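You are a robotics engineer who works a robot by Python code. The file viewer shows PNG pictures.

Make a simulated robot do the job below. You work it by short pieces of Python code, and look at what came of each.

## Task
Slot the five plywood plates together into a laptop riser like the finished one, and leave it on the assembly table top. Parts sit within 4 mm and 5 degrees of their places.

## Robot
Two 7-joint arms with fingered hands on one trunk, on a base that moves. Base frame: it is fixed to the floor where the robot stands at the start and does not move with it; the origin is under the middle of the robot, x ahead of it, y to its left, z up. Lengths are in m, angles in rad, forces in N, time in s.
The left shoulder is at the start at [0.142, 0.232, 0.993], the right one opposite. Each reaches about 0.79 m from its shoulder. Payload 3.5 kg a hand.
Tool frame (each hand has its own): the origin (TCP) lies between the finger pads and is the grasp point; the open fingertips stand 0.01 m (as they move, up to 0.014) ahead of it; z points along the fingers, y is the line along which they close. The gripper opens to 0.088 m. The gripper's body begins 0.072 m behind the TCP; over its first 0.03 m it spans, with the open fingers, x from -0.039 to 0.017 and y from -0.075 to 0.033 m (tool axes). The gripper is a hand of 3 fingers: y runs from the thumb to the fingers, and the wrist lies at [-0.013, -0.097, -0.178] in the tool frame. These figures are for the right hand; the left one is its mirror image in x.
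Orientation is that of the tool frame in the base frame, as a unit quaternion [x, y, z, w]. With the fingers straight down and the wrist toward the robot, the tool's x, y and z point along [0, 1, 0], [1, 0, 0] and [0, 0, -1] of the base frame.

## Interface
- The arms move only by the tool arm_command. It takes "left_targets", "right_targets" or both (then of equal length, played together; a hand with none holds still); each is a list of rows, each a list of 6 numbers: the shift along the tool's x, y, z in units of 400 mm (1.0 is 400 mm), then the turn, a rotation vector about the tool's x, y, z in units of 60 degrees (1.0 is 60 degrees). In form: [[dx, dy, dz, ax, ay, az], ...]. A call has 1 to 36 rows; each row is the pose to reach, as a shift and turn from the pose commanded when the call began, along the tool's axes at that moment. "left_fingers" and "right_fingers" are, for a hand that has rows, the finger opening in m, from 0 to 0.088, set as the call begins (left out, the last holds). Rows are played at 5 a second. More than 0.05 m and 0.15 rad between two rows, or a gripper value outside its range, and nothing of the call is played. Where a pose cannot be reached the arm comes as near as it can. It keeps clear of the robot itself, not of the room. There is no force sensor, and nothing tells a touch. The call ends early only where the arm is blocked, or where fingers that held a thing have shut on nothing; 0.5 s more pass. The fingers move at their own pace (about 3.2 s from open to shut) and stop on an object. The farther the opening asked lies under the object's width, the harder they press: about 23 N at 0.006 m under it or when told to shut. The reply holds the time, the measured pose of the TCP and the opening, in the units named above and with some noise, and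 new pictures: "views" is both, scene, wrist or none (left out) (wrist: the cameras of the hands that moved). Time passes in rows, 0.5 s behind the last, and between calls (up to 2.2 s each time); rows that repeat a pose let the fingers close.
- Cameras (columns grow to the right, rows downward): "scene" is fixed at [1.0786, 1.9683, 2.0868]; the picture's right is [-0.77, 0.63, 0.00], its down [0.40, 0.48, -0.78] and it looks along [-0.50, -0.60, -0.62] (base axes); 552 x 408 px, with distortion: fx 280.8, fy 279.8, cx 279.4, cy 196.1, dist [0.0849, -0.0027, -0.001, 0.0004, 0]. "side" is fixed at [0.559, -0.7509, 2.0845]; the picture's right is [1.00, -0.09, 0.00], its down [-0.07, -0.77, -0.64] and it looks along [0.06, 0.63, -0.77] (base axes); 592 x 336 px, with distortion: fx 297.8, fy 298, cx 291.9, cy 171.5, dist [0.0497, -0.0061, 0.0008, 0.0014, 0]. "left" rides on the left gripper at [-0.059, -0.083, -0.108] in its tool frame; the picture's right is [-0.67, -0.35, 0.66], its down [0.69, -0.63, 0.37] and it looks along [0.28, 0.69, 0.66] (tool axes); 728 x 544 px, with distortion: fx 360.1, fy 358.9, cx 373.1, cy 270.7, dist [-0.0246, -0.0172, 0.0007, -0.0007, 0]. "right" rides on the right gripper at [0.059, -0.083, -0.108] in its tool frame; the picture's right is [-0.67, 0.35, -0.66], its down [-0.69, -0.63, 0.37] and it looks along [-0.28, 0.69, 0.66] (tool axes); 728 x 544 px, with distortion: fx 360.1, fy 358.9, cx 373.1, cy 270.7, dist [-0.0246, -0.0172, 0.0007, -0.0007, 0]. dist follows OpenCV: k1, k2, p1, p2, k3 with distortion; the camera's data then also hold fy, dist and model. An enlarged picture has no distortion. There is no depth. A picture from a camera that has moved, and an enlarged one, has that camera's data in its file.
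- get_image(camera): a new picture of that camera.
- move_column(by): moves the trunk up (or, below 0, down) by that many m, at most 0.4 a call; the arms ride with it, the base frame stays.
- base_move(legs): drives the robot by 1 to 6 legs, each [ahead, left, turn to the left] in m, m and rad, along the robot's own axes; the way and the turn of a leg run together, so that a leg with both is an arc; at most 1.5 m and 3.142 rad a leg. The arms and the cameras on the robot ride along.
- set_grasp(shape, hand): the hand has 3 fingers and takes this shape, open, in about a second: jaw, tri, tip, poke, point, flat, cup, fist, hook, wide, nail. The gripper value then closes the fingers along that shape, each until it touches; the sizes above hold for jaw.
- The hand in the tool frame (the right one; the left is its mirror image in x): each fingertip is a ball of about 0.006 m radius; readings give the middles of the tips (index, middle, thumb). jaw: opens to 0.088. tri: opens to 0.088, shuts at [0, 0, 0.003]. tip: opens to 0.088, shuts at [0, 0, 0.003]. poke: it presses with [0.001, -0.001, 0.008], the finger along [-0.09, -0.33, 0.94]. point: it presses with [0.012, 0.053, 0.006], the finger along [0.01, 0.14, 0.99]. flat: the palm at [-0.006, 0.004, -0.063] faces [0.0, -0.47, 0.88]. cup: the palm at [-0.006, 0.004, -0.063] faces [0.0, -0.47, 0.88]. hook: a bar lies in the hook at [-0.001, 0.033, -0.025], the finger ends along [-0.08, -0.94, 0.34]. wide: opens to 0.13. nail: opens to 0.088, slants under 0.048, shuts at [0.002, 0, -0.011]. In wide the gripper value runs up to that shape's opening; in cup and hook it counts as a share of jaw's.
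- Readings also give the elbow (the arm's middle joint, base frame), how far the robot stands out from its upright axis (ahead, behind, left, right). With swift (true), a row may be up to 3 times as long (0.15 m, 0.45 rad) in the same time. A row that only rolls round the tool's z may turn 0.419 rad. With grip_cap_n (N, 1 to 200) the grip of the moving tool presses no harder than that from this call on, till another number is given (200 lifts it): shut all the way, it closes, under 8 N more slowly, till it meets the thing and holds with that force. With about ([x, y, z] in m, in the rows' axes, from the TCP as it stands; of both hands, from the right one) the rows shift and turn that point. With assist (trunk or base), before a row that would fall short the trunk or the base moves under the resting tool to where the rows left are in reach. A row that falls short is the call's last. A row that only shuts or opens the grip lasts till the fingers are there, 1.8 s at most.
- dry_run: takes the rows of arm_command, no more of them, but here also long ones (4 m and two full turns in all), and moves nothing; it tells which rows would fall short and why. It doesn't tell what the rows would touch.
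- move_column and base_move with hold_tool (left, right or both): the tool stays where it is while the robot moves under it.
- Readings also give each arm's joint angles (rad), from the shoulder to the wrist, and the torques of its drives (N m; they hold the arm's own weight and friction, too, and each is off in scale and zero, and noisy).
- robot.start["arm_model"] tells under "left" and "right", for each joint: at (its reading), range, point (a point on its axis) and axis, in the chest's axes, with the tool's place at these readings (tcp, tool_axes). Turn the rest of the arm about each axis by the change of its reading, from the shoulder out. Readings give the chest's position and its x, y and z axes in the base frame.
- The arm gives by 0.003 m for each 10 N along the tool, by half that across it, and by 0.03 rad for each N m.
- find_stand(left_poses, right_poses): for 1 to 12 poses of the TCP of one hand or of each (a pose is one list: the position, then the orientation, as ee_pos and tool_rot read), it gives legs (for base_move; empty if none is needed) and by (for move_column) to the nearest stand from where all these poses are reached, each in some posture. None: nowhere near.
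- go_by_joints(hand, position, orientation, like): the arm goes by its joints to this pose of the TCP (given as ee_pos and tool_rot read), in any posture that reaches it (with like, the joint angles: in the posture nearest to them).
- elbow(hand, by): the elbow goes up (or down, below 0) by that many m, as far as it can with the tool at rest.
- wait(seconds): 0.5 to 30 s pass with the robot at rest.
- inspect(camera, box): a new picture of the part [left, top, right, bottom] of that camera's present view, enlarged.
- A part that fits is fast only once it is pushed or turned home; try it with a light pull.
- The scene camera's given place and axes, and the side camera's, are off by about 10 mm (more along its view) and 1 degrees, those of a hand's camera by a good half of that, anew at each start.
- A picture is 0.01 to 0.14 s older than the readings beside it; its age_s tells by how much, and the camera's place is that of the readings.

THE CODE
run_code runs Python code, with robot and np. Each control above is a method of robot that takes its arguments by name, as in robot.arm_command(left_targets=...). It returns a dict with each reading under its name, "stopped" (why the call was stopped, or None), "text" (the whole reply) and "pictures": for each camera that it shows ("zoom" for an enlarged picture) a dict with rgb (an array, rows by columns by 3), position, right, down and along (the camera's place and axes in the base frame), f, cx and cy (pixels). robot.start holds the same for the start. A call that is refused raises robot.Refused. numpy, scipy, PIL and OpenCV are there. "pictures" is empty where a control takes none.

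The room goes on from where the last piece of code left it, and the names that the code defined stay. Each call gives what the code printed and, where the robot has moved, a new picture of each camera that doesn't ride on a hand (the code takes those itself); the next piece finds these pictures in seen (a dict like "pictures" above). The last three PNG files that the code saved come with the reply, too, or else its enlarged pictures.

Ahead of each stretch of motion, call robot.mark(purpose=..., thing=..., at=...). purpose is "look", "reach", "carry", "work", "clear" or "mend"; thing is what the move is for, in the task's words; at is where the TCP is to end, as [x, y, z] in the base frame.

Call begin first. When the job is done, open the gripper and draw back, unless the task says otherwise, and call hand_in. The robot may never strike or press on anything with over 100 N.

Request:
begin()

```text
The code runs in /workdir/runs/start0.
time_s: 0.0
left_ee_pos: [0.5145, 0.1485, 1.0149]
left_tool_rot: [0.707, 0.708, -0.001, -0.001]
left_grip_width: 0.0879
left_shape: jaw
left_fingertips: [[-0.0046, 0.0489, 0.0021], [0.0095, 0.0505, 0.0022], [0.0, -0.0506, 0.0011]]
left_joint angles: [2.115, 1.285, -0.998, 2.089, 2.211, -2.1, 1.998]
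left_joint torques: [13.08, 1.11, 5.54, -3.29, -0.31, -0.01, -0.05]
left_elbow: [0.3445, 0.4258, 1.1012]
right_ee_pos: [0.4375, -0.2542, 1.1217]
right_tool_rot: [0.707, 0.708, -0.001, -0.001]
right_grip_width: 0.0875
right_shape: jaw
right_fingertips: [[0.0049, 0.0492, 0.0016], [-0.0088, 0.0491, 0.0032], [-0.0005, -0.0498, 0.0009]]
right_joint angles: [2.416, 1.628, -0.993, 2.012, -2.178, 2.33, -3.011]
right_joint torques: [8.32, -1.97, 2.95, -3.29, -0.14, -0.21, 0.04]
right_elbow: [0.2467, -0.4806, 1.1352]
trunk travel left (down, up): [-0.08, 0.374]
robot x, y, heading: [-0.0003, -0.0032, 0.0]
stands out: [0.578, 0.243, 0.492, 0.548]
chest position: [0.0825, -0.0003, 0.9856]
chest axes: [[0.932, 0.0001, -0.3625], [0.0, 1.0, 0.0003], [0.3625, -0.0003, 0.932]]
at 0 s; pictures: scene, side
```

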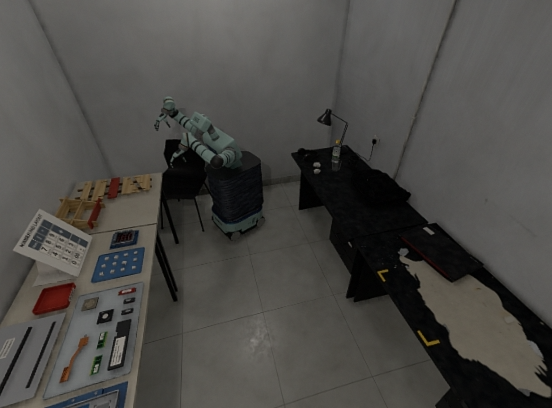

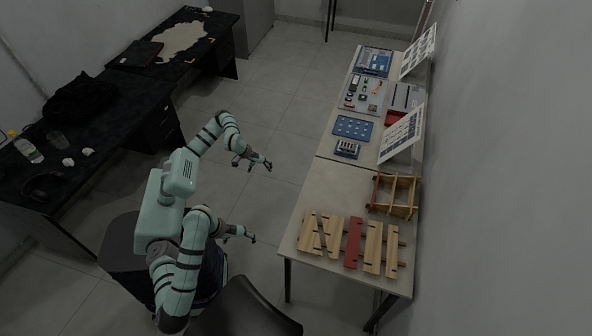

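```python
from PIL import Image
import json
print(robot.start.keys())
print(robot.start['arm_model'])
r=robot.inspect(camera='side',box=[270,150,440,310])
p=r['pictures']['zoom']; print({k:v for k,v in p.items() if k!='rgb'}, p['rgb'].shape)
Image.fromarray(p['rgb']).save('a.png')
r=robot.inspect(camera='side',box=[290,200,410,290])
Z1=r['pictures']['zoom']; Image.fromarray(Z1['rgb']).save('b.png')
r=robot.inspect(camera='side',box=[352,160,432,230])
Z2=r['pictures']['zoom']; Image.fromarray(Z2['rgb']).save('c.png')
```

```text
dict_keys(['stopped', 'text', 'time_s', 'left_ee_pos', 'left_tool_rot', 'left_grip_width', 'left_shape', 'left_fingertips', 'left_joint angles', 'left_joint torques', 'left_elbow', 'right_ee_pos', 'right_tool_rot', 'right_grip_width', 'right_shape', 'right_fingertips', 'right_joint angles', 'right_joint torques', 'right_elbow', 'trunk travel left (down, up)', 'robot x, y, heading', 'stands out', 'chest position', 'chest axes', 'pictures', 'arm_model'])
{'left': {'at': [2.11586, 1.28386, -0.99833, 2.08864, 2.21168, -2.09893, 1.9977], 'range': [[-1.15192, 2.96706], [-0.40143, 2.56563], [-2.56563, 2.56563], [0.03491, 2.51327], [-2.86234, 2.86234], [-2.86234, 2.86234], [-3.00197, 3.00197]], 'point': [[0.0354, 0.1733, 0.0], [0.0524, 0.2318, 0.0289], [0.0949, 0.296, 0.0761], [0.2034, 0.4259, 0.205], [0.2234, 0.347, 0.2558], [0.2312, 0.1623, 0.3158], [0.2781, 0.1623, 0.287]], 'axis': [[0.0012, -0.9554, -0.2952], [-0.522, -0.2524, 0.8147], [-0.4714, -0.7107, -0.5222], [0.8239, -0.1436, -0.5483], [-0.0401, 0.9502, -0.3091], [-0.8391, 0.3576, -0.41], [-0.852, -0.0001, 0.5236]], 'slides': [False, False, False, False, False, False, False], 'tcp': [0.3864, 0.1496, 0.1857], 'tool_axes': [[-0.0007, 1.0, -0.0009], [0.9309, 0.0009, 0.3653], [0.3653, -0.0006, -0.9309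]]}, 'right': {'at': [2.41484, 1.62839, -0.99327, 2.01236, -2.1773, 2.33071, -3.01122], 'range': [[-1.15192, 2.96706], [-0.40143, 2.56563], [-2.56563, 2.56563], [0.03491, 2.51327], [-2.86234, 2.86234], [-2.86234, 2.86234], [-3.00197, 3.00197]], 'point': [[0.0354, -0.1727, 0.0001], [0.0485, -0.2298, 0.0334], [0.0627, -0.3088, 0.0749], [0.0996, -0.4792, 0.1968], [0.1098, -0.4223, 0.2733], [0.1193, -0.2654, 0.3878], [0.1662, -0.2654, 0.359]], 'axis': [[-0.0014, -0.9552, 0.2958], [0.7501, -0.1967, -0.6315], [0.1574, -0.8743, 0.4592], [-0.9791, -0.0775, 0.188], [0.0491, 0.8069, 0.5886], [0.3675, 0.8585, -0.3578], [0.8521, -0.0003, -0.5233]], 'slides': [False, False, False, False, False, False, False], 'tcp': [0.2745, -0.2528, 0.2577], 'tool_axes': [[0.0002, 1.0, -0.0001], [0.9308, -0.0002, 0.3656], [0.3656, -0.0002, -0.9308]]}}
{'position': array([ 0.559 , -0.7509,  2.0845]), 'right': array([ 0.9956, -0.0938,  0.    ]), 'down': array([-0.0724, -0.7691, -0.635 ]), 'along': array([ 0.0595,  0.6322, -0.7725]), 'f': 629.3, 'cx': 164.7, 'cy': 45.3, 'age_s': 0.028} (335, 592, 3)
at 0 s; pictures: a.png, b.png, c.png
```

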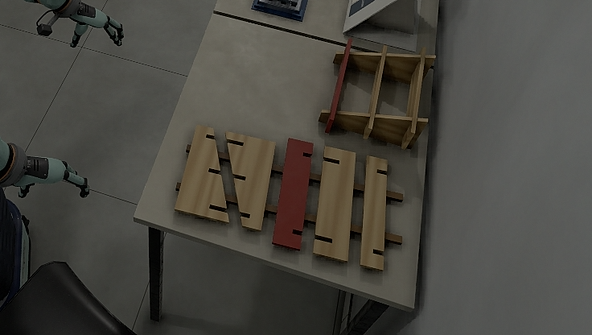

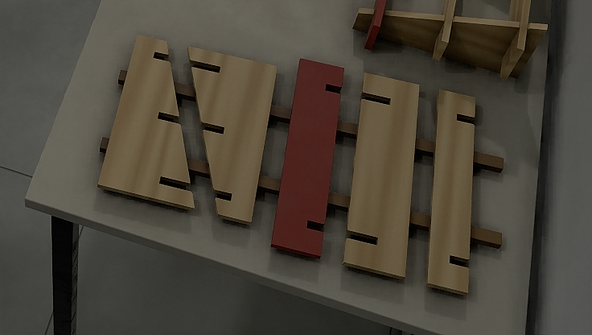

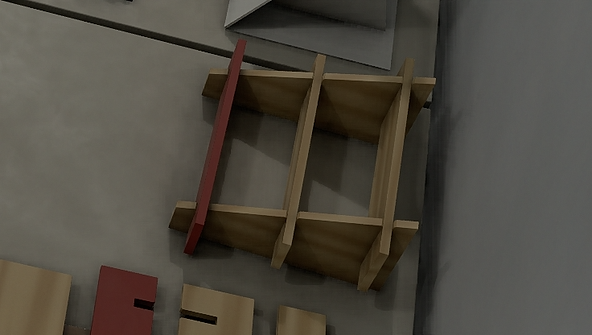

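```python
import cv2
def save(p,name,scale=1,gain=1.0):
    a=p['rgb'].astype(float)
    a=np.clip(a*gain,0,255).astype(np.uint8)
    if scale!=1: a=cv2.resize(a,None,fx=scale,fy=scale,interpolation=cv2.INTER_CUBIC)
    Image.fromarray(a).save(name)
def zoom(cam,box):
    return robot.inspect(camera=cam,box=box)['pictures']['zoom']
S1=zoom('scene',[45,160,165,245]); save(S1,'a.png',2,1.6)
S2=zoom('scene',[40,180,115,240]); save(S2,'b.png',2,1.6)
L0=robot.get_image(camera='left')['pictures']['left']
R0=robot.get_image(camera='right')['pictures']['right']
Image.fromarray(np.hstack([L0['rgb'],R0['rgb']])).save('c.png')
print({k:v for k,v in L0.items() if k!='rgb'})
```

```text
{'position': array([0.4315, 0.0911, 1.1226]), 'right': array([-0.3496, -0.6695, -0.6554]), 'down': array([-0.6295,  0.686 , -0.365 ]), 'along': array([ 0.6939,  0.285 , -0.6613]), 'f': 360.1, 'cx': 373.1, 'cy': 270.7, 'fy': 358.9, 'dist': array([-0.0246, -0.0172,  0.0007, -0.0007,  0.    ]), 'model': 'radial', 'age_s': 0.031}
at 0 s; pictures: a.png, b.png, c.png
```

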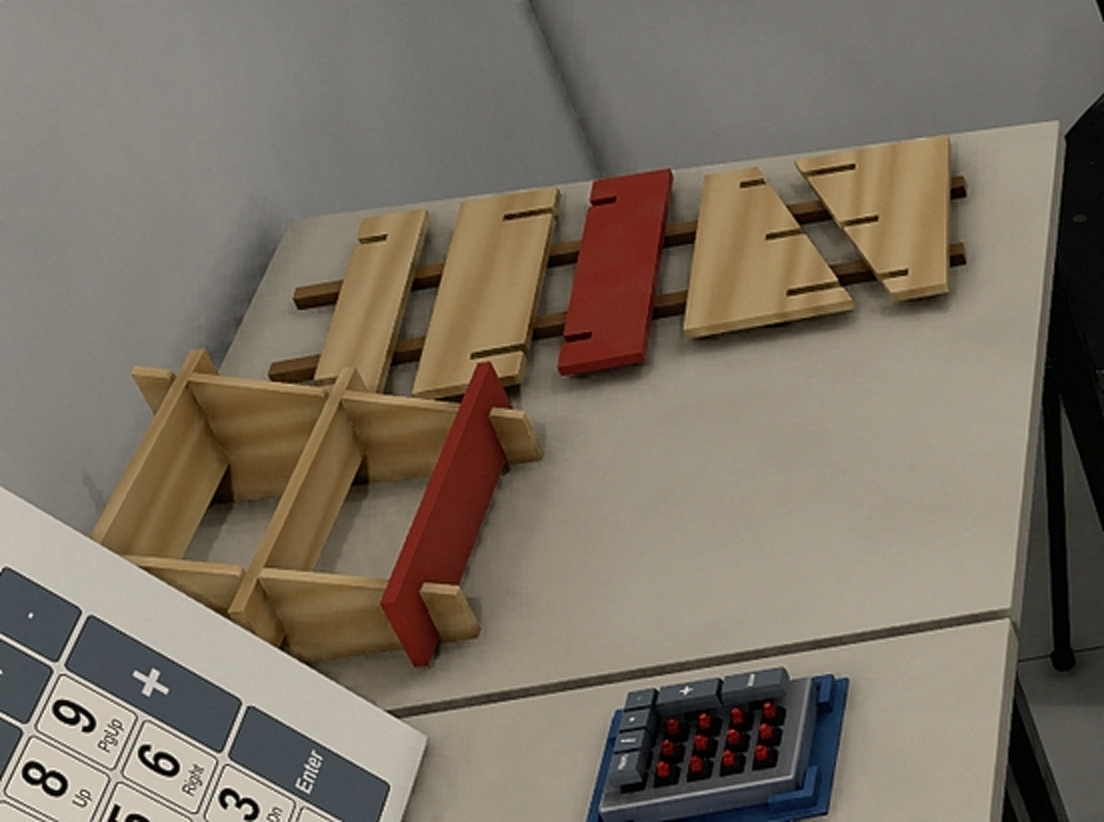

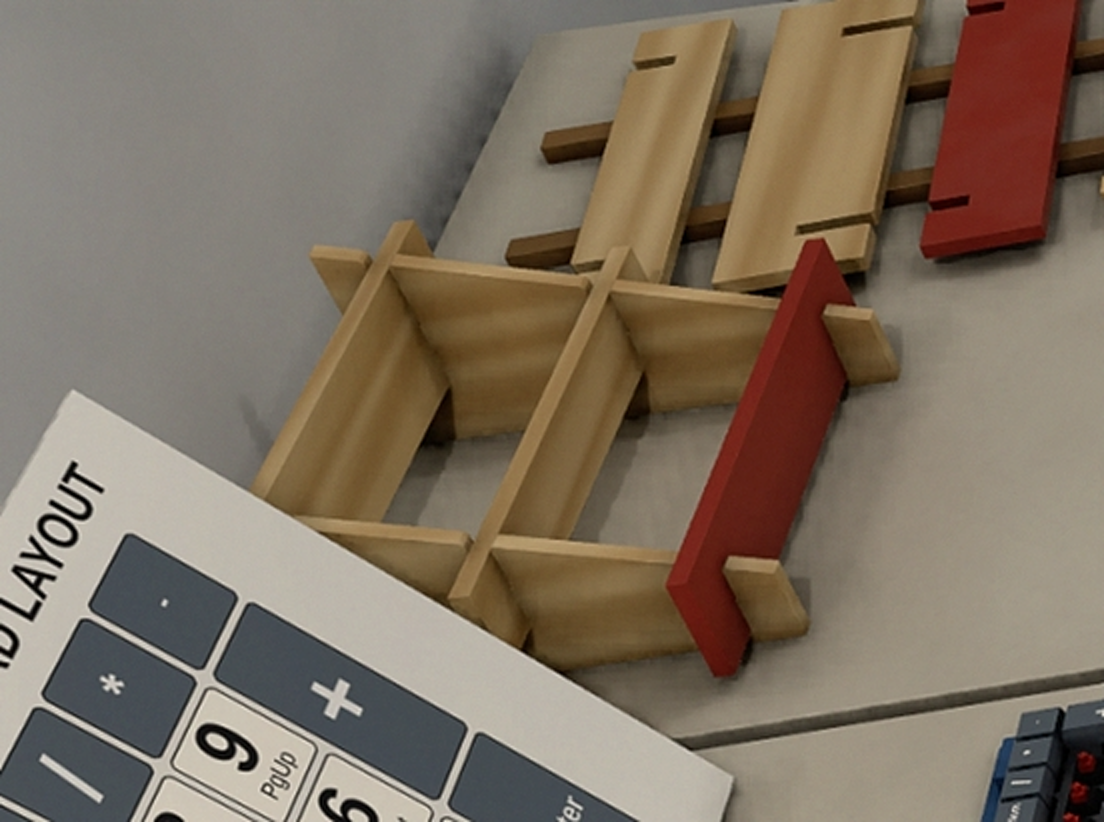

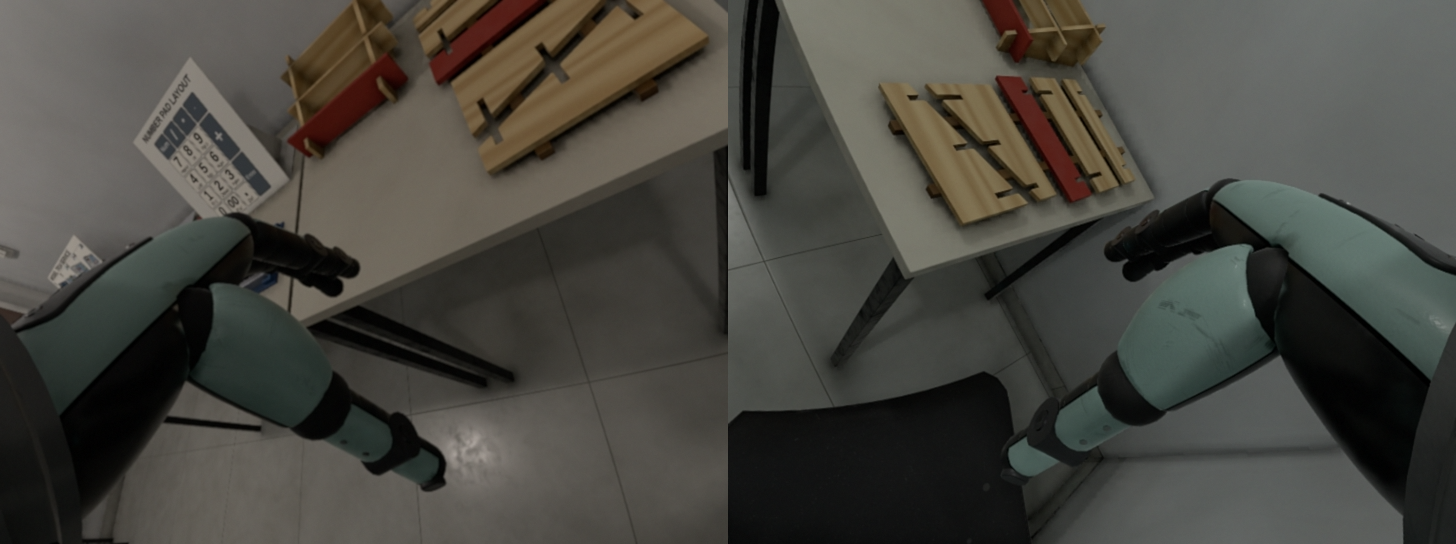

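```python
A1=zoom('side',[290,205,352,265]); save(A1,'a.png',2,1.8)
A2=zoom('side',[338,212,410,283]); save(A2,'b.png',2,1.8)
A3=zoom('side',[355,167,430,225]); save(A3,'c.png',2,1.8)
for p in (A1,A2,A3,S1,S2): print(p['f'],p['cx'],p['cy'],p['rgb'].shape)
```

```text
1673.0 133.2 -187.5 (335, 592, 3)
1415.8 -90.5 -190.4 (335, 592, 3)
1727.3 -282.0 25.9 (335, 592, 3)
1372.5 1096.3 174.2 (411, 552, 3)
1969.3 1633.4 109.8 (411, 552, 3)
at 0 s; pictures: a.png, b.png, c.png
```

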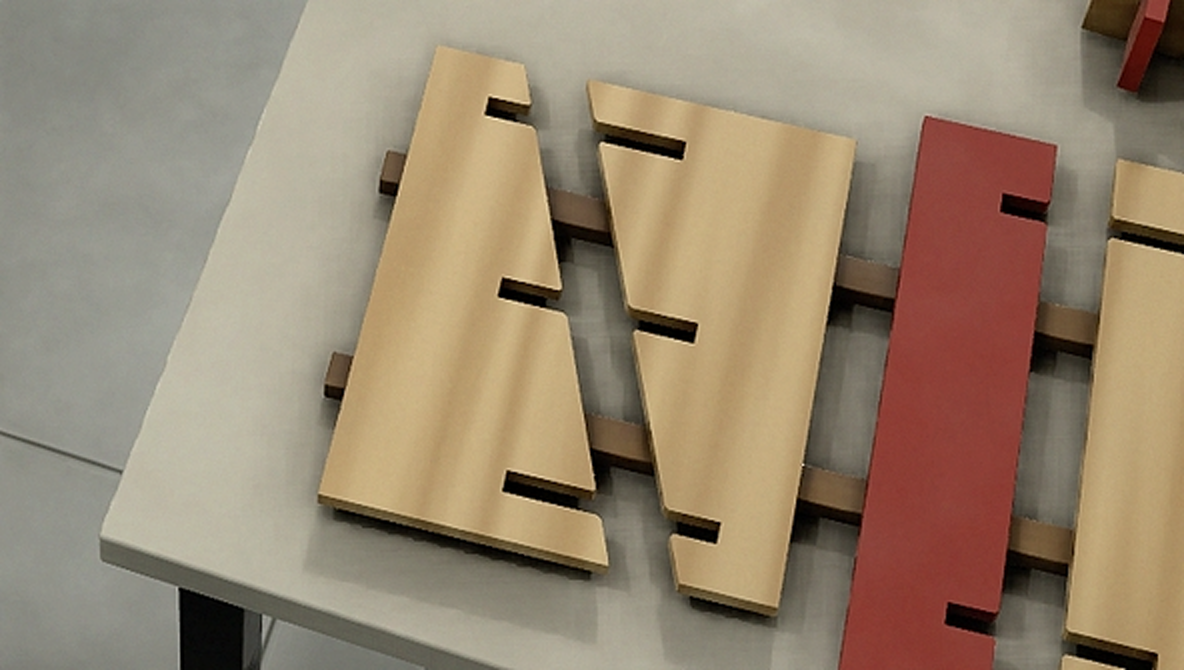

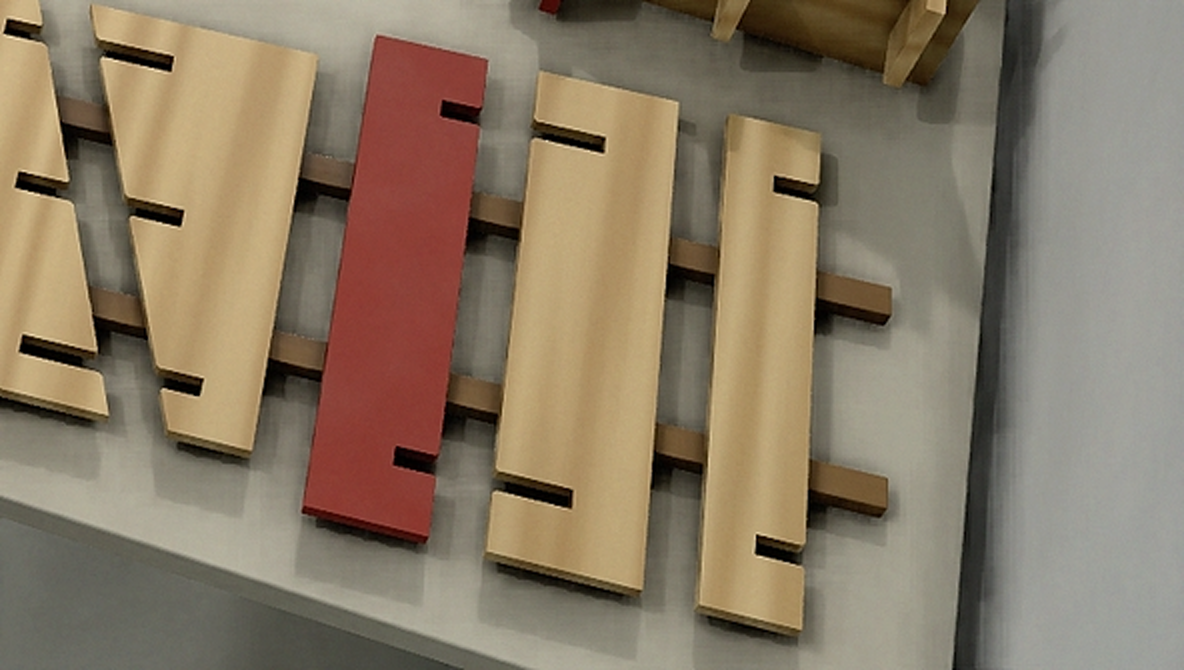

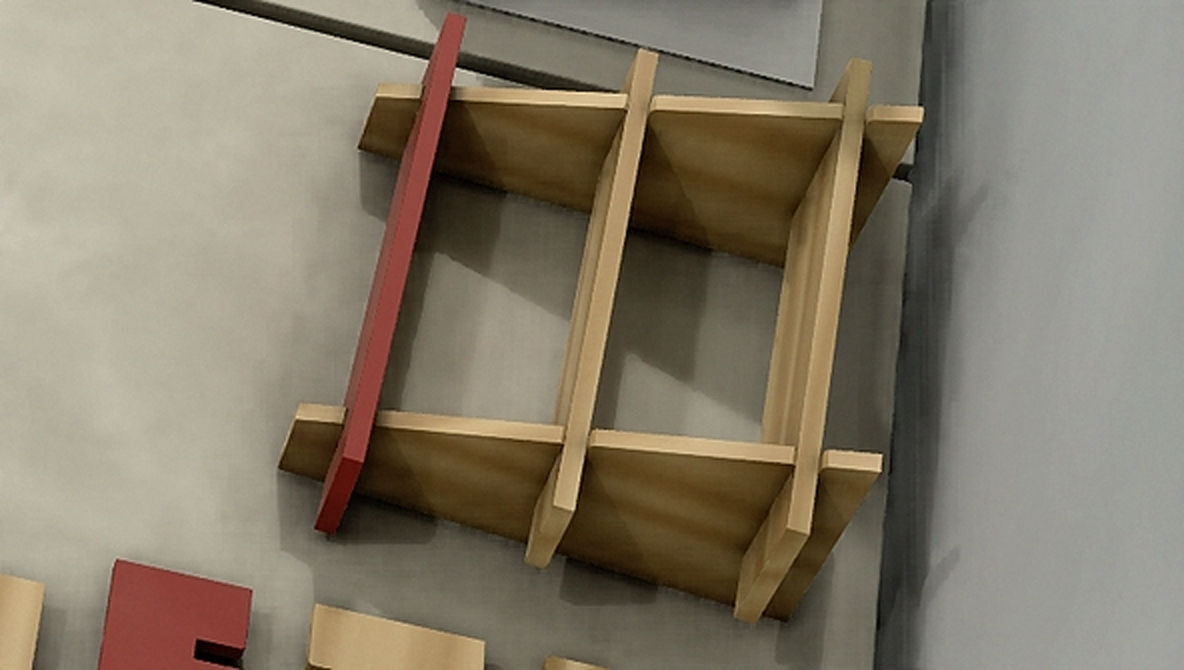

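```python
L1=zoom('left',[410,0,728,190]); save(L1,'a.png',2,1.6)
L2=zoom('left',[260,0,440,170]); save(L2,'b.png',2,1.8)
R1=zoom('right',[135,55,425,240]); save(R1,'c.png',2,1.6)
for p in (L1,L2,R1): print(p['f'],p['cx'],p['cy'],p['rgb'].shape)
```

```text
714.3 -73.5 644.6 (543, 728, 3)
1099.2 436.1 852.0 (543, 728, 3)
877.4 599.5 582.0 (543, 728, 3)
at 0 s; pictures: a.png, b.png, c.png
```

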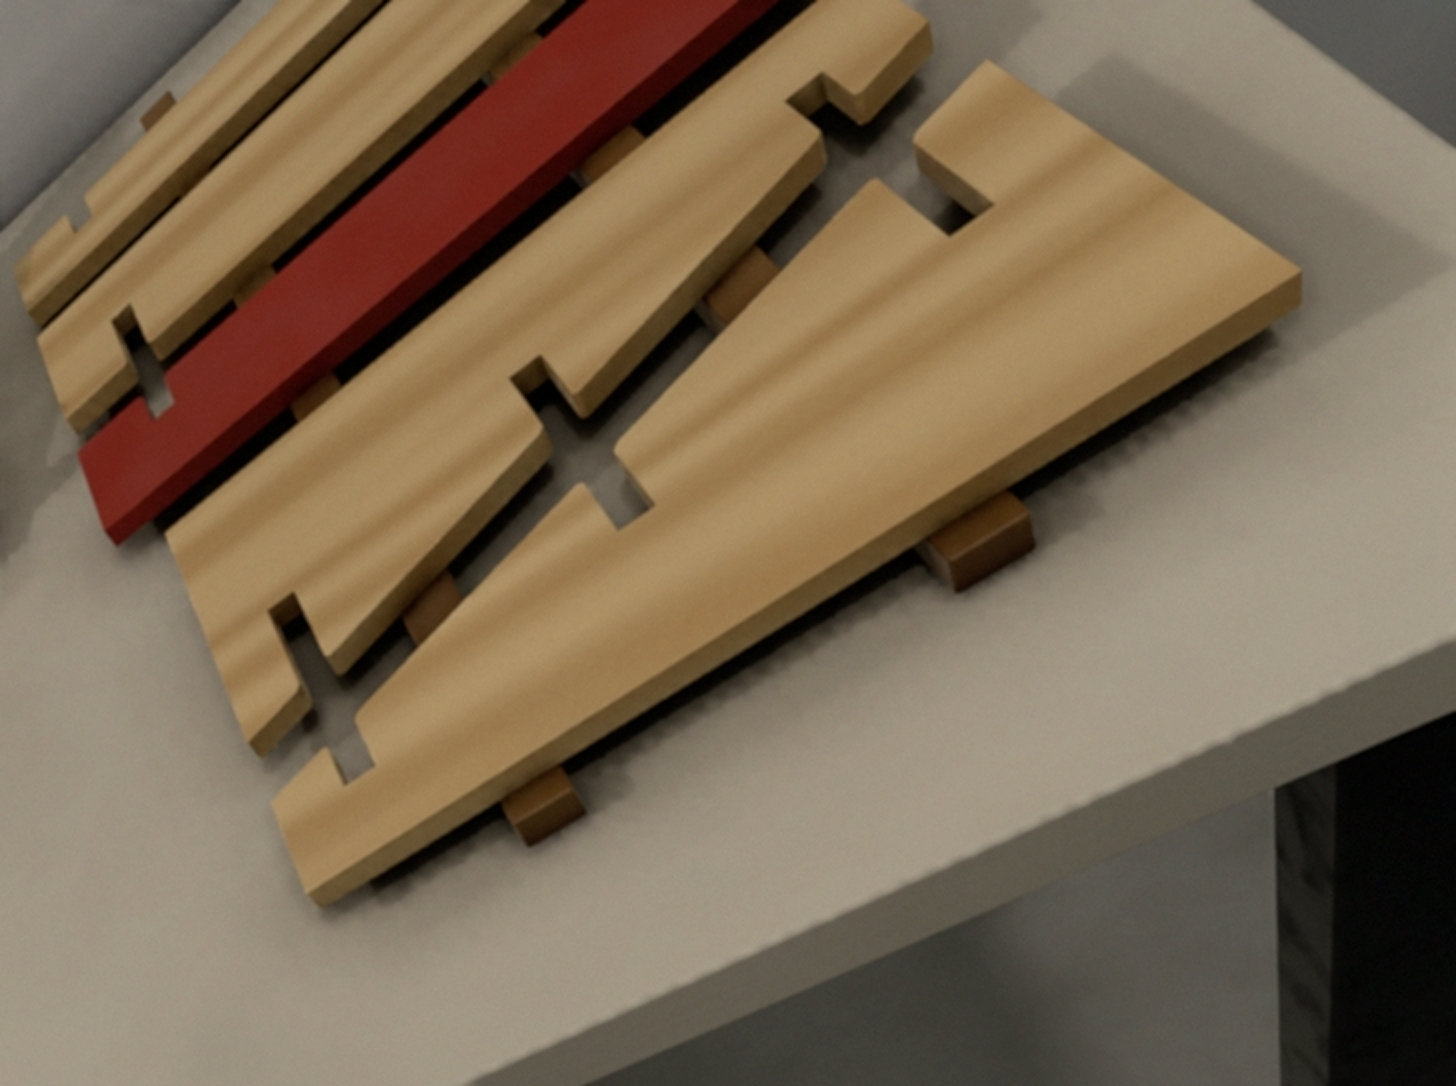

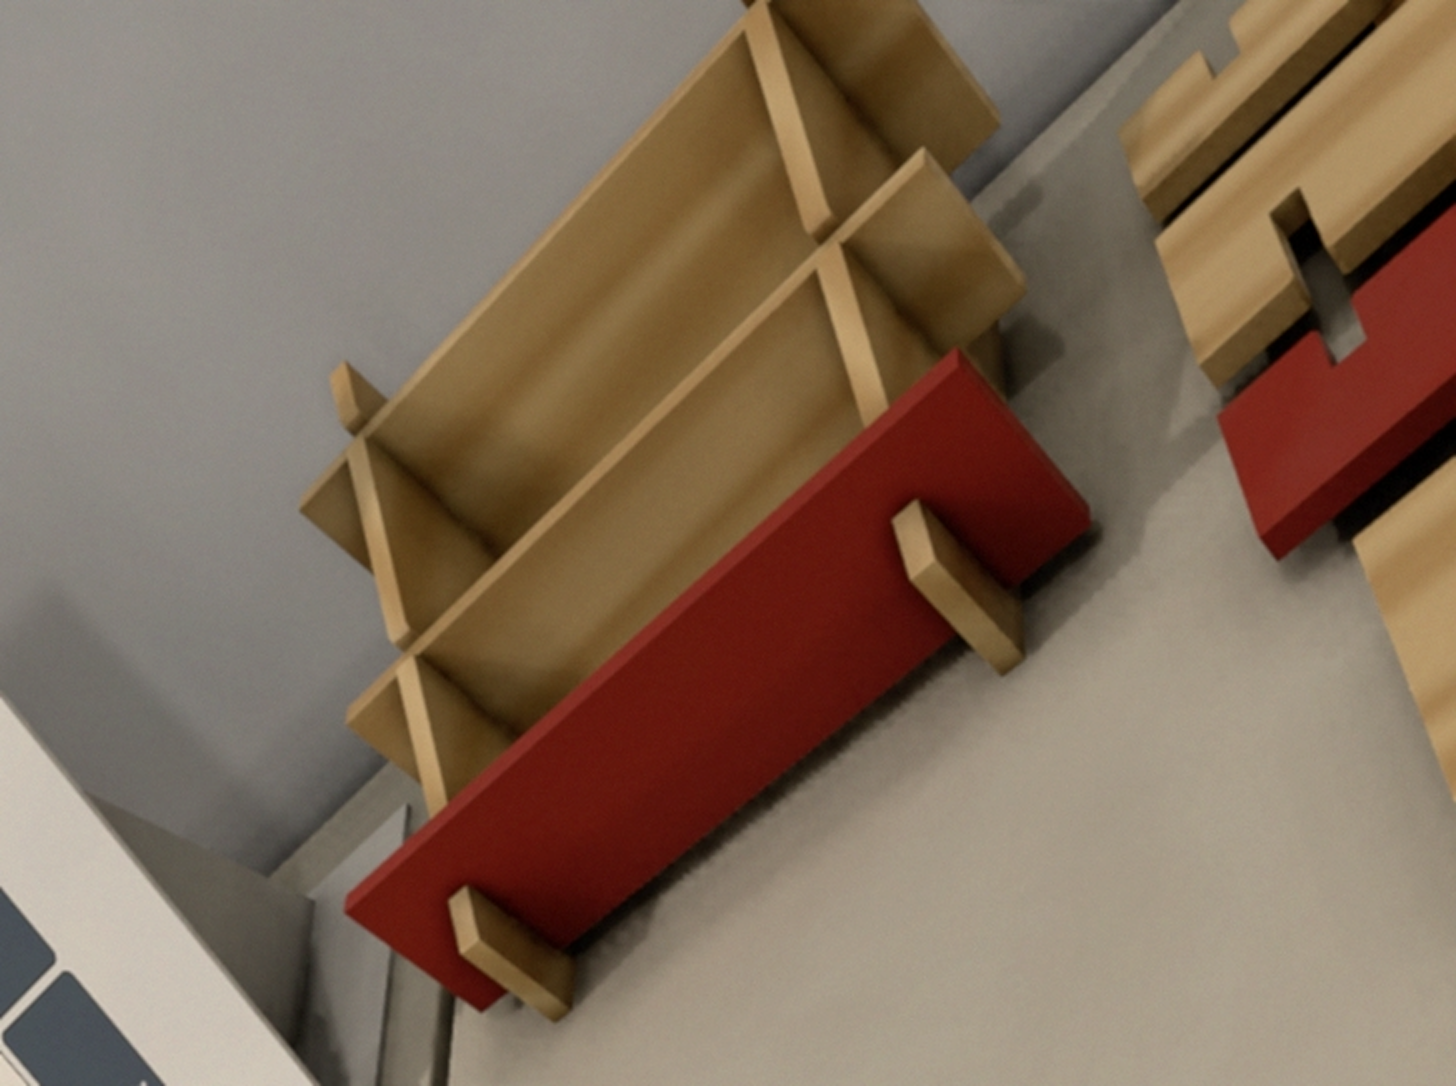

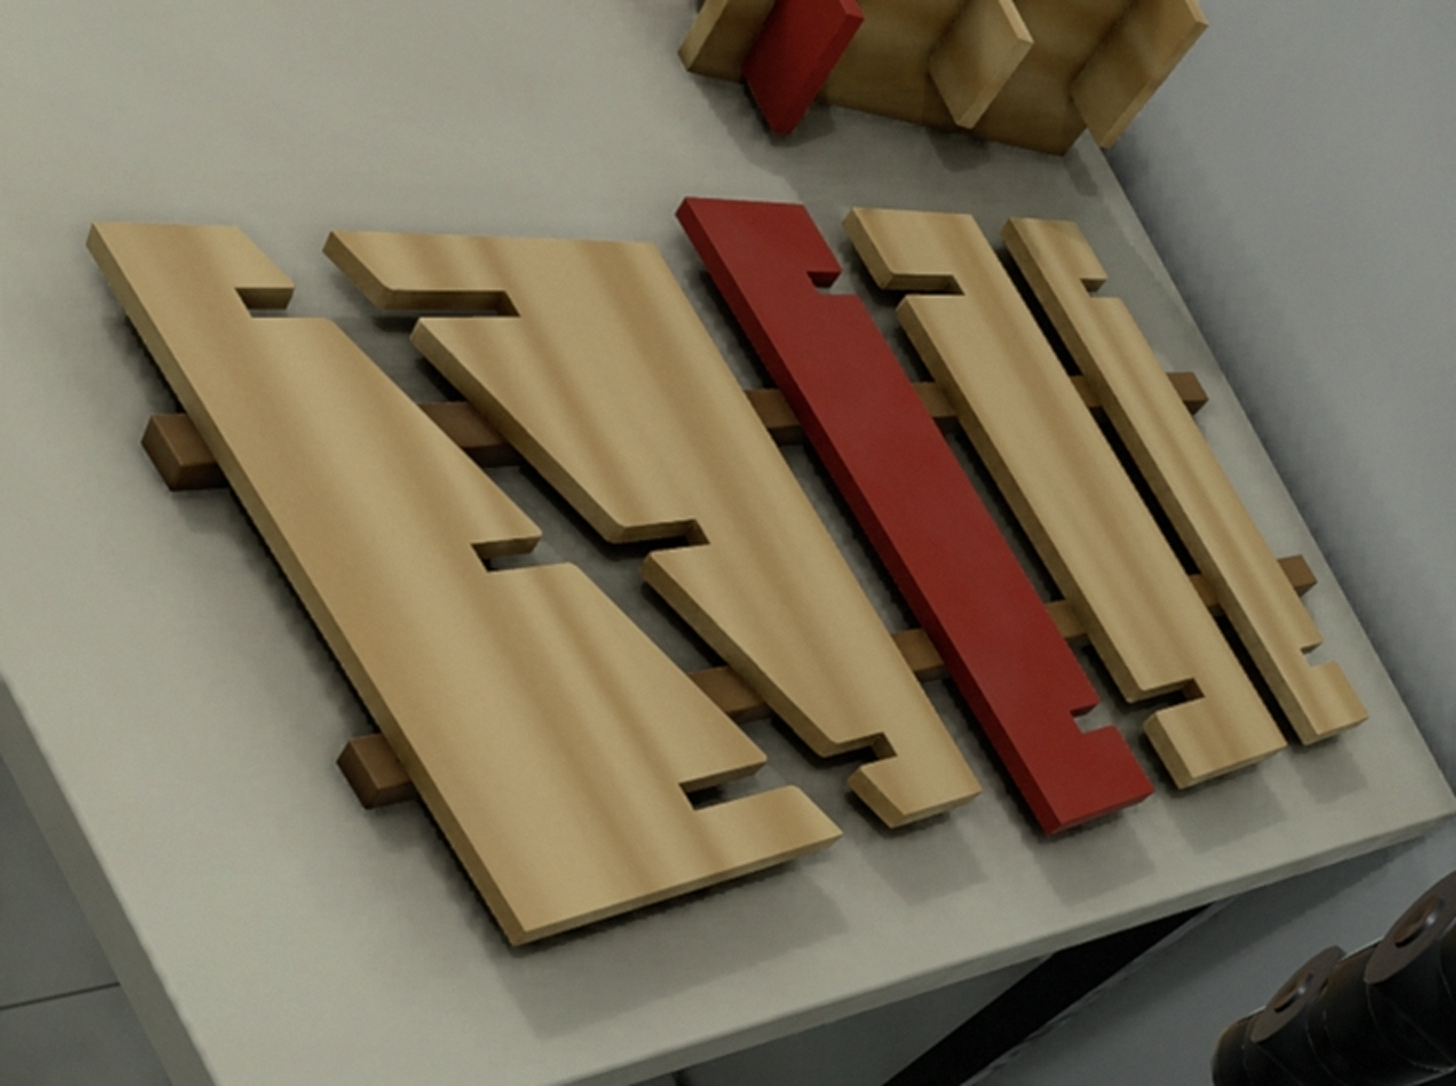

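```python
from scipy.optimize import least_squares
from scipy.spatial.transform import Rotation as Rot
np.set_printoptions(precision=4,suppress=True,linewidth=160)
V={'A1':(A1,'side'),'A2':(A2,'side'),'A3':(A3,'side'),'S1':(S1,'scene'),'S2':(S2,'scene'),'L1':(L1,'left'),'L2':(L2,'left'),'R1':(R1,'right')}
obs={
'p1a':dict(A1=(437,46),L1=(309,892),R1=(93,224),S1=(947,285)),
'p1b':dict(A1=(524,64),L1=(273,801),R1=(237,227),S1=(896,291)),
'p1c':dict(A1=(608,566),L1=(987,61),R1=(843,833),S1=(796,162)),
'p1d':dict(A1=(318,494),L1=(1301,270),R1=(521,934),S1=(949,137)),
'p2a':dict(A1=(778,609),R1=(981,792),S1=(705,175),A2=(251,451)),
'p2b':dict(A1=(678,585),R1=(897,816),S1=(757,167),L1=(927,19)),
'p2c':dict(A1=(588,80),R1=(331,232),S1=(853,302),L1=(254,743)),
'p2d':dict(A1=(856,141),R1=(655,243),S1=(685,329),L1=(166,533)),
'r+n':dict(A2=(377,35),R1=(685,198),L1=(107,530),S1=(644,355),L2=(1264,540)),
'r+f':dict(A2=(488,59),R1=(803,204),L1=(79,453),S1=(558,365),L2=(1219,416)),
'r-n':dict(A2=(303,507),R1=(1056,824),S1=(673,169)),
'r-f':dict(A2=(429,537),R1=(1154,792),S1=(594,180)),
'b+n':dict(A2=(540,71),R1=(853,209),L1=(68,416),L2=(1203,366)),
'b+f':dict(A2=(679,102),R1=(971,214),L1=(38,340),L2=(1155,241)),
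'b-n':dict(A2=(486,551),R1=(1189,777),S1=(560,187)),
'b-f':dict(A2=(642,590),R1=(1286,745),S1=(461,201)),
's+n':dict(A2=(729,114),R1=(1013,218),L2=(1144,198)),
's+f':dict(A2=(821,134),R1=(1074,221),L2=(1119,132)),
's-n':dict(A2=(697,604),R1=(1314,734),S1=(430,210)),
's-f':dict(A2=(802,629),R1=(1367,716),S1=(363,217)),
# model
'Mr+t':dict(A3=(448,13),L2=(347,912),S2=(686,586)),
'Mr-t':dict(A3=(344,457),L2=(961,357),S2=(823,240)),
'Mlow+b':dict(A3=(358,149),L2=(573,1004)),
'Mlow-b':dict(A3=(278,468),L2=(1024,656),R1=(688,70)),
'Mlow+t':dict(A3=(376,95),L2=(481,940),S2=(778,559)),
'Mlow-t':dict(A3=(297,417),L2=(933,560),S2=(873,308)),
'Tcorner':dict(A1=(100,537),S1=(1060,121)),
'bat1':dict(R1=(170,490),L1=(585,812)),
'bat2':dict(R1=(366,808),L1=(1034,545)),
}
cams=['side','scene','left','right']
def camR(p): return np.array([p['right'],p['down'],p['along']]).T
def proj(p,X,d=np.zeros(6),s=2):
    R=camR(p); U,_,Vt=np.linalg.svd(R); R=U@Vt
    c=np.array(p['position'])+R@d[:3]; R=R@Rot.from_rotvec(d[3:]).as_matrix()
    q=(np.atleast_2d(X)-c)@R
    x=q[:,0]/q[:,2]; y=q[:,1]/q[:,2]
    if 'dist' in p:
        k1,k2,p1,p2,k3=p['dist']; r2=x*x+y*y; k=1+k1*r2+k2*r2*r2
        x,y=x*k+2*p1*x*y+p2*(r2+2*x*x), y*k+p1*(r2+2*y*y)+2*p2*x*y
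    uv=np.stack([p['f']*x+p['cx'],p.get('fy',p['f'])*y+p['cy']],1)
    return (uv+0.5)*s-0.5
def ray(p,uv,d=np.zeros(6),s=2):
    R=camR(p); U,_,Vt=np.linalg.svd(R); R=U@Vt
    c=np.array(p['position'])+R@d[:3]; R=R@Rot.from_rotvec(d[3:]).as_matrix()
    u,v=(np.array(uv,float)+0.5)/s-0.5
    if 'dist' in p:
        K=np.array([[p['f'],0,p['cx']],[0,p['fy'],p['cy']],[0,0,1]])
        x,y=cv2.undistortPoints(np.array([[[u,v]]]),K,np.array(p['dist']))[0,0]
    else: x,y=(u-p['cx'])/p['f'],(v-p['cy'])/p['f']
    w=R@np.array([x,y,1]); return c,w/np.linalg.norm(w)
def onz(p,uv,z,d=np.zeros(6),s=2):
    c,w=ray(p,uv,d,s); return c+w*(z-c[2])/w[2]
names=list(obs)
def res(x):
    D={c:x[6*i:6*i+6] for i,c in enumerate(cams)}
    P=x[25:].reshape(-1,3); out=[]
    for n,X in zip(names,P):
        for v,uv in obs[n].items():
            out+=list((proj(V[v][0],X,D[V[v][1]])[0]-uv)/2.0)
        if n[0] in 'prs' or n[:2] in('b+','b-'): out.append((X[2]-x[24])/0.0003)
    for c in cams:
        s=(0.01,0.017) if c in('side','scene') else (0.004,0.007)
        out+=list(D[c][:3]/s[0])+list(D[c][3:]/s[1])
    return np.array(out)
x0=np.r_[np.zeros(24),0.78,np.tile([0.9,0,0.78],len(names))]
sol=least_squares(res,x0); x=sol.x
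D={c:x[6*i:6*i+6] for i,c in enumerate(cams)}
print(D, x[24], np.sqrt(np.mean(sol.fun**2)))
PT=dict(zip(names,x[25:].reshape(-1,3)))
for n in names: print(n,PT[n],{v:np.round(proj(V[v][0],PT[n],D[V[v][1]])[0]-uv,1) for v,uv in obs[n].items()})
C=np.linalg.inv(sol.jac.T@sol.jac); print(np.sqrt(np.diag(C))[24:31])
```

```text
{'side': array([ 0.0092, -0.0075,  0.008 , -0.002 ,  0.0092,  0.0012]), 'scene': array([-0.0012,  0.0003, -0.0047,  0.0133,  0.0057, -0.0066]), 'left': array([ 0.0027,  0.0009, -0.0031,  0.0007, -0.0077,  0.0027]), 'right': array([ 0.0004, -0.0009,  0.0011, -0.0072, -0.0113,  0.0038])} 0.8161634015350301 0.5094553795474939
p1a [0.7325 0.0433 0.8161] {'A1': array([ 0.2, -0.3]), 'L1': array([ 0.8, -0.1]), 'R1': array([ 0.2, -0.9]), 'S1': array([ 0.3, -0.6])}
p1b [0.7692 0.0296 0.8163] {'A1': array([-0.2,  0.8]), 'L1': array([0.7, 0.9]), 'R1': array([-0.6,  0.5]), 'S1': array([-2.9,  2.7])}
p1c [ 0.7683 -0.2042  0.8162] {'A1': array([0.8, 0.3]), 'L1': array([-1. , -1.3]), 'R1': array([-2.6,  1.3]), 'S1': array([-0.5, -1. ])}
p1d [ 0.6561 -0.1625  0.8161] {'A1': array([-0.7,  0.3]), 'L1': array([0.4, 0.2]), 'R1': array([ 1.1, -1.7]), 'S1': array([ 1.3, -1.1])}
p2a [ 0.8318 -0.2282  0.8162] {'A1': array([-0.2, -0.2]), 'R1': array([-0.4,  0. ]), 'S1': array([0.8, 0.4]), 'A2': array([0.9, 0.8])}
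p2b [ 0.7945 -0.214   0.8162] {'A1': array([ 0.2, -1.6]), 'R1': array([ 3.9, -0.3]), 'S1': array([ 1.7, -0. ]), 'L1': array([1.4, 2.3])}
p2c [0.7958 0.0193 0.8161] {'A1': array([-1.1,  0.2]), 'R1': array([-0.2,  0.9]), 'S1': array([ 0.6, -1.4]), 'L1': array([-2.3, -1.1])}
p2d [ 0.9079 -0.0223  0.8162] {'A1': array([ 0.9, -0.8]), 'R1': array([-1.5,  0.3]), 'S1': array([-1.1,  1.4]), 'L1': array([ 1.5, -0.4])}
r+n [ 0.9398 -0.0132  0.816 ] {'A2': array([-1.5,  0.1]), 'R1': array([-0.8, -0.1]), 'L1': array([-0.1,  1.5]), 'S1': array([-0.9, -2.4]), 'L2': array([-1.3, -2.2])}
r+f [ 0.9937 -0.0332  0.8162] {'A2': array([-0.6,  0.7]), 'R1': array([0. , 0.5]), 'L1': array([-0.4, -0.5]), 'S1': array([0.3, 2.4]), 'L2': array([0. , 0.2])}
r-n [ 0.8499 -0.2559  0.8161] {'A2': array([-0.7, -1.3]), 'R1': array([1. , 0.3]), 'S1': array([-0.7, -0.6])}
r-f [ 0.9047 -0.2766  0.8162] {'A2': array([0.4, 1. ]), 'R1': array([-1.1,  0. ]), 'S1': array([-0.1,  0.7])}
b+n [ 1.0184 -0.0428  0.8161] {'A2': array([-0.8,  1.1]), 'R1': array([ 0.1, -0.3]), 'L1': array([-0.2,  2.6]), 'L2': array([-0.5, -2. ])}
b+f [ 1.0848 -0.0667  0.8162] {'A2': array([ 0.1, -0.3]), 'R1': array([ 0.4, -0. ]), 'L1': array([-0.6, -0.8]), 'L2': array([0.7, 0.8])}
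b-n [ 0.9288 -0.2848  0.8161] {'A2': array([-0.5, -0.6]), 'R1': array([0.5, 0.3]), 'S1': array([-0.7, -0.1])}
b-f [ 0.9952 -0.3099  0.8162] {'A2': array([0.9, 0.5]), 'R1': array([-0.7,  0.3]), 'S1': array([1.1, 1.2])}
s+n [ 1.1083 -0.0765  0.8162] {'A2': array([0.8, 0.7]), 'R1': array([-1.4,  0.3]), 'L2': array([-0.1, -0. ])}
s+f [ 1.1505 -0.0915  0.8161] {'A2': array([-0.9, -0.1]), 'R1': array([0.9, 0.2]), 'L2': array([-0.6, -0.1])}
s-n [ 1.0179 -0.3179  0.8161] {'A2': array([-0.1, -0.9]), 'R1': array([-0.2,  0.5]), 'S1': array([-1.2, -2. ])}
s-f [ 1.0615 -0.3341  0.8162] {'A2': array([0.3, 0.4]), 'R1': array([-0.1,  0.1]), 'S1': array([0.8, 1.4])}
Mr+t [1.146  0.2327 0.8606] {'A3': array([0.6, 0.3]), 'L2': array([0.1, 1.2]), 'S2': array([-0.6, -1.3])}
Mr-t [ 1.0332 -0.0007  0.8618] {'A3': array([1.1, 0.6]), 'L2': array([0.1, 1.6]), 'S2': array([-0.6, -3. ])}
Mlow+b [1.1093 0.2053 0.7979] {'A3': array([ 0. , -0.2]), 'L2': array([ 0.1, -0. ])}
Mlow-b [1.0274 0.0369 0.7966] {'A3': array([ 0.3, -1. ]), 'L2': array([1.7, 0.6]), 'R1': array([ 1.1, -1.3])}
Mlow+t [1.1099 0.2069 0.8358] {'A3': array([-0.2,  1. ]), 'L2': array([-1.1, -1.3]), 'S2': array([1.4, 1.6])}
Mlow-t [1.0276 0.0375 0.8361] {'A3': array([-0.7, -0.9]), 'L2': array([ 0.3, -1.2]), 'S2': array([0.4, 1.9])}
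Tcorner [ 0.5677 -0.1627  0.795 ] {'A1': array([0.2, 0. ]), 'S1': array([ 0.4, -0.2])}
bat1 [ 0.7004 -0.016   0.7962] {'R1': array([ 0.6, -0.7]), 'L1': array([0.6, 0.6])}
bat2 [ 0.6658 -0.1102  0.7964] {'R1': array([-0.3,  0.4]), 'L1': array([-0.3, -0.3])}
[0.0035 0.003  0.0032 0.0035 0.0031 0.0032 0.0035]
at 0 s; pictures: none, as the robot has not moved
```

```python
TH=np.radians(-20.35)
U=np.array([np.cos(TH),np.sin(TH),0]); Vv=np.array([-np.sin(TH),np.cos(TH),0]); Zz=np.array([0,0,1.])
RT=np.array([U,Vv,Zz]).T
OT=np.array([0.5677,-0.1627,0.796])
def toT(X): return (np.array(X)-OT)@RT
def frT(x): return np.array(x)@RT.T+OT
for n in names: print(n,np.round(toT(PT[n])*1000,1))
def ortho(p,d,u0,u1,v0,v1,z,res=0.0005,gain=1.7,grid=0.02):
    us=np.arange(u0,u1,res); vs=np.arange(v1,v0,-res)
    uu,vv=np.meshgrid(us,vs)
    X=frT(np.stack([uu.ravel(),vv.ravel(),np.full(uu.size,z)],1))
    q=proj(p,X,d,1).astype(np.float32)
    im=cv2.remap(p['rgb'],q[:,0].reshape(uu.shape),q[:,1].reshape(uu.shape),cv2.INTER_CUBIC)
    im=np.clip(im*gain,0,255).astype(np.uint8)
    if grid:
        for g in np.arange(np.ceil(u0/grid)*grid,u1,grid):
            i=int(round((g-u0)/res)); cv2.line(im,(i,0),(i,10),(0,255,255)); cv2.putText(im,'%d'%round(g*1000),(i+2,20),0,0.35,(0,255,255))
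        for g in np.arange(np.ceil(v0/grid)*grid,v1,grid):
            i=int(round((v1-g)/res)); cv2.line(im,(0,i),(10,i),(0,255,255)); cv2.putText(im,'%d'%round(g*1000),(12,i+4),0,0.35,(0,255,255))
    return im
A0=zoom('side',[270,150,440,310])
Image.fromarray(ortho(A0,D['side'],-0.1,0.75,-0.1,0.75,0,0.001,grid=0.05)).save('a.png')
Image.fromarray(ortho(A1,D['side'],0.06,0.30,0.01,0.28,0.0202,0.00025)).save('b.png')
Image.fromarray(ortho(A2,D['side'],0.28,0.56,0.0,0.29,0.0202,0.00025)).save('c.png')
```

```text
p1a [ 82.9 250.4  20.1]
p1b [122.1 250.4  20.3]
p1c [202.5  30.8  20.2]
p1d [82.8 30.9 20.1]
p2a [270.4  30.5  20.2]
p2b [230.5  30.8  20.2]
p2c [150.6 249.9  20.1]
p2d [270.2 250.   20.2]
r+n [296.8 269.6  20. ]
r+f [354.4 269.6  20.2]
r-n [297.   10.8  20.1]
r-f [355.5  10.4  20.2]
b+n [380.9 269.1  20.1]
b+f [451.5 269.9  20.2]
b-n [381.   11.1  20.1]
b-f [452.   10.6  20.2]
s+n [476.9 268.8  20.2]
s+f [521.6 269.4  20.1]
s-n [476.   11.   20.1]
s-f [522.6  11.   20.2]
Mr+t [404.7 571.8  64.6]
Mr-t [380.1 313.8  65.8]
Mlow+b [379.8 533.4   1.9]
Mlow-b [361.6 347.    0.6]
Mlow+t [379.8 535.1  39.8]
Mlow-t [361.6 347.7  40.1]
Tcorner [-0.  0. -1.]
bat1 [ 73.4 183.7   0.2]
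bat2 [73.7 83.3  0.4]
at 0 s; pictures: a.png, b.png, c.png
```

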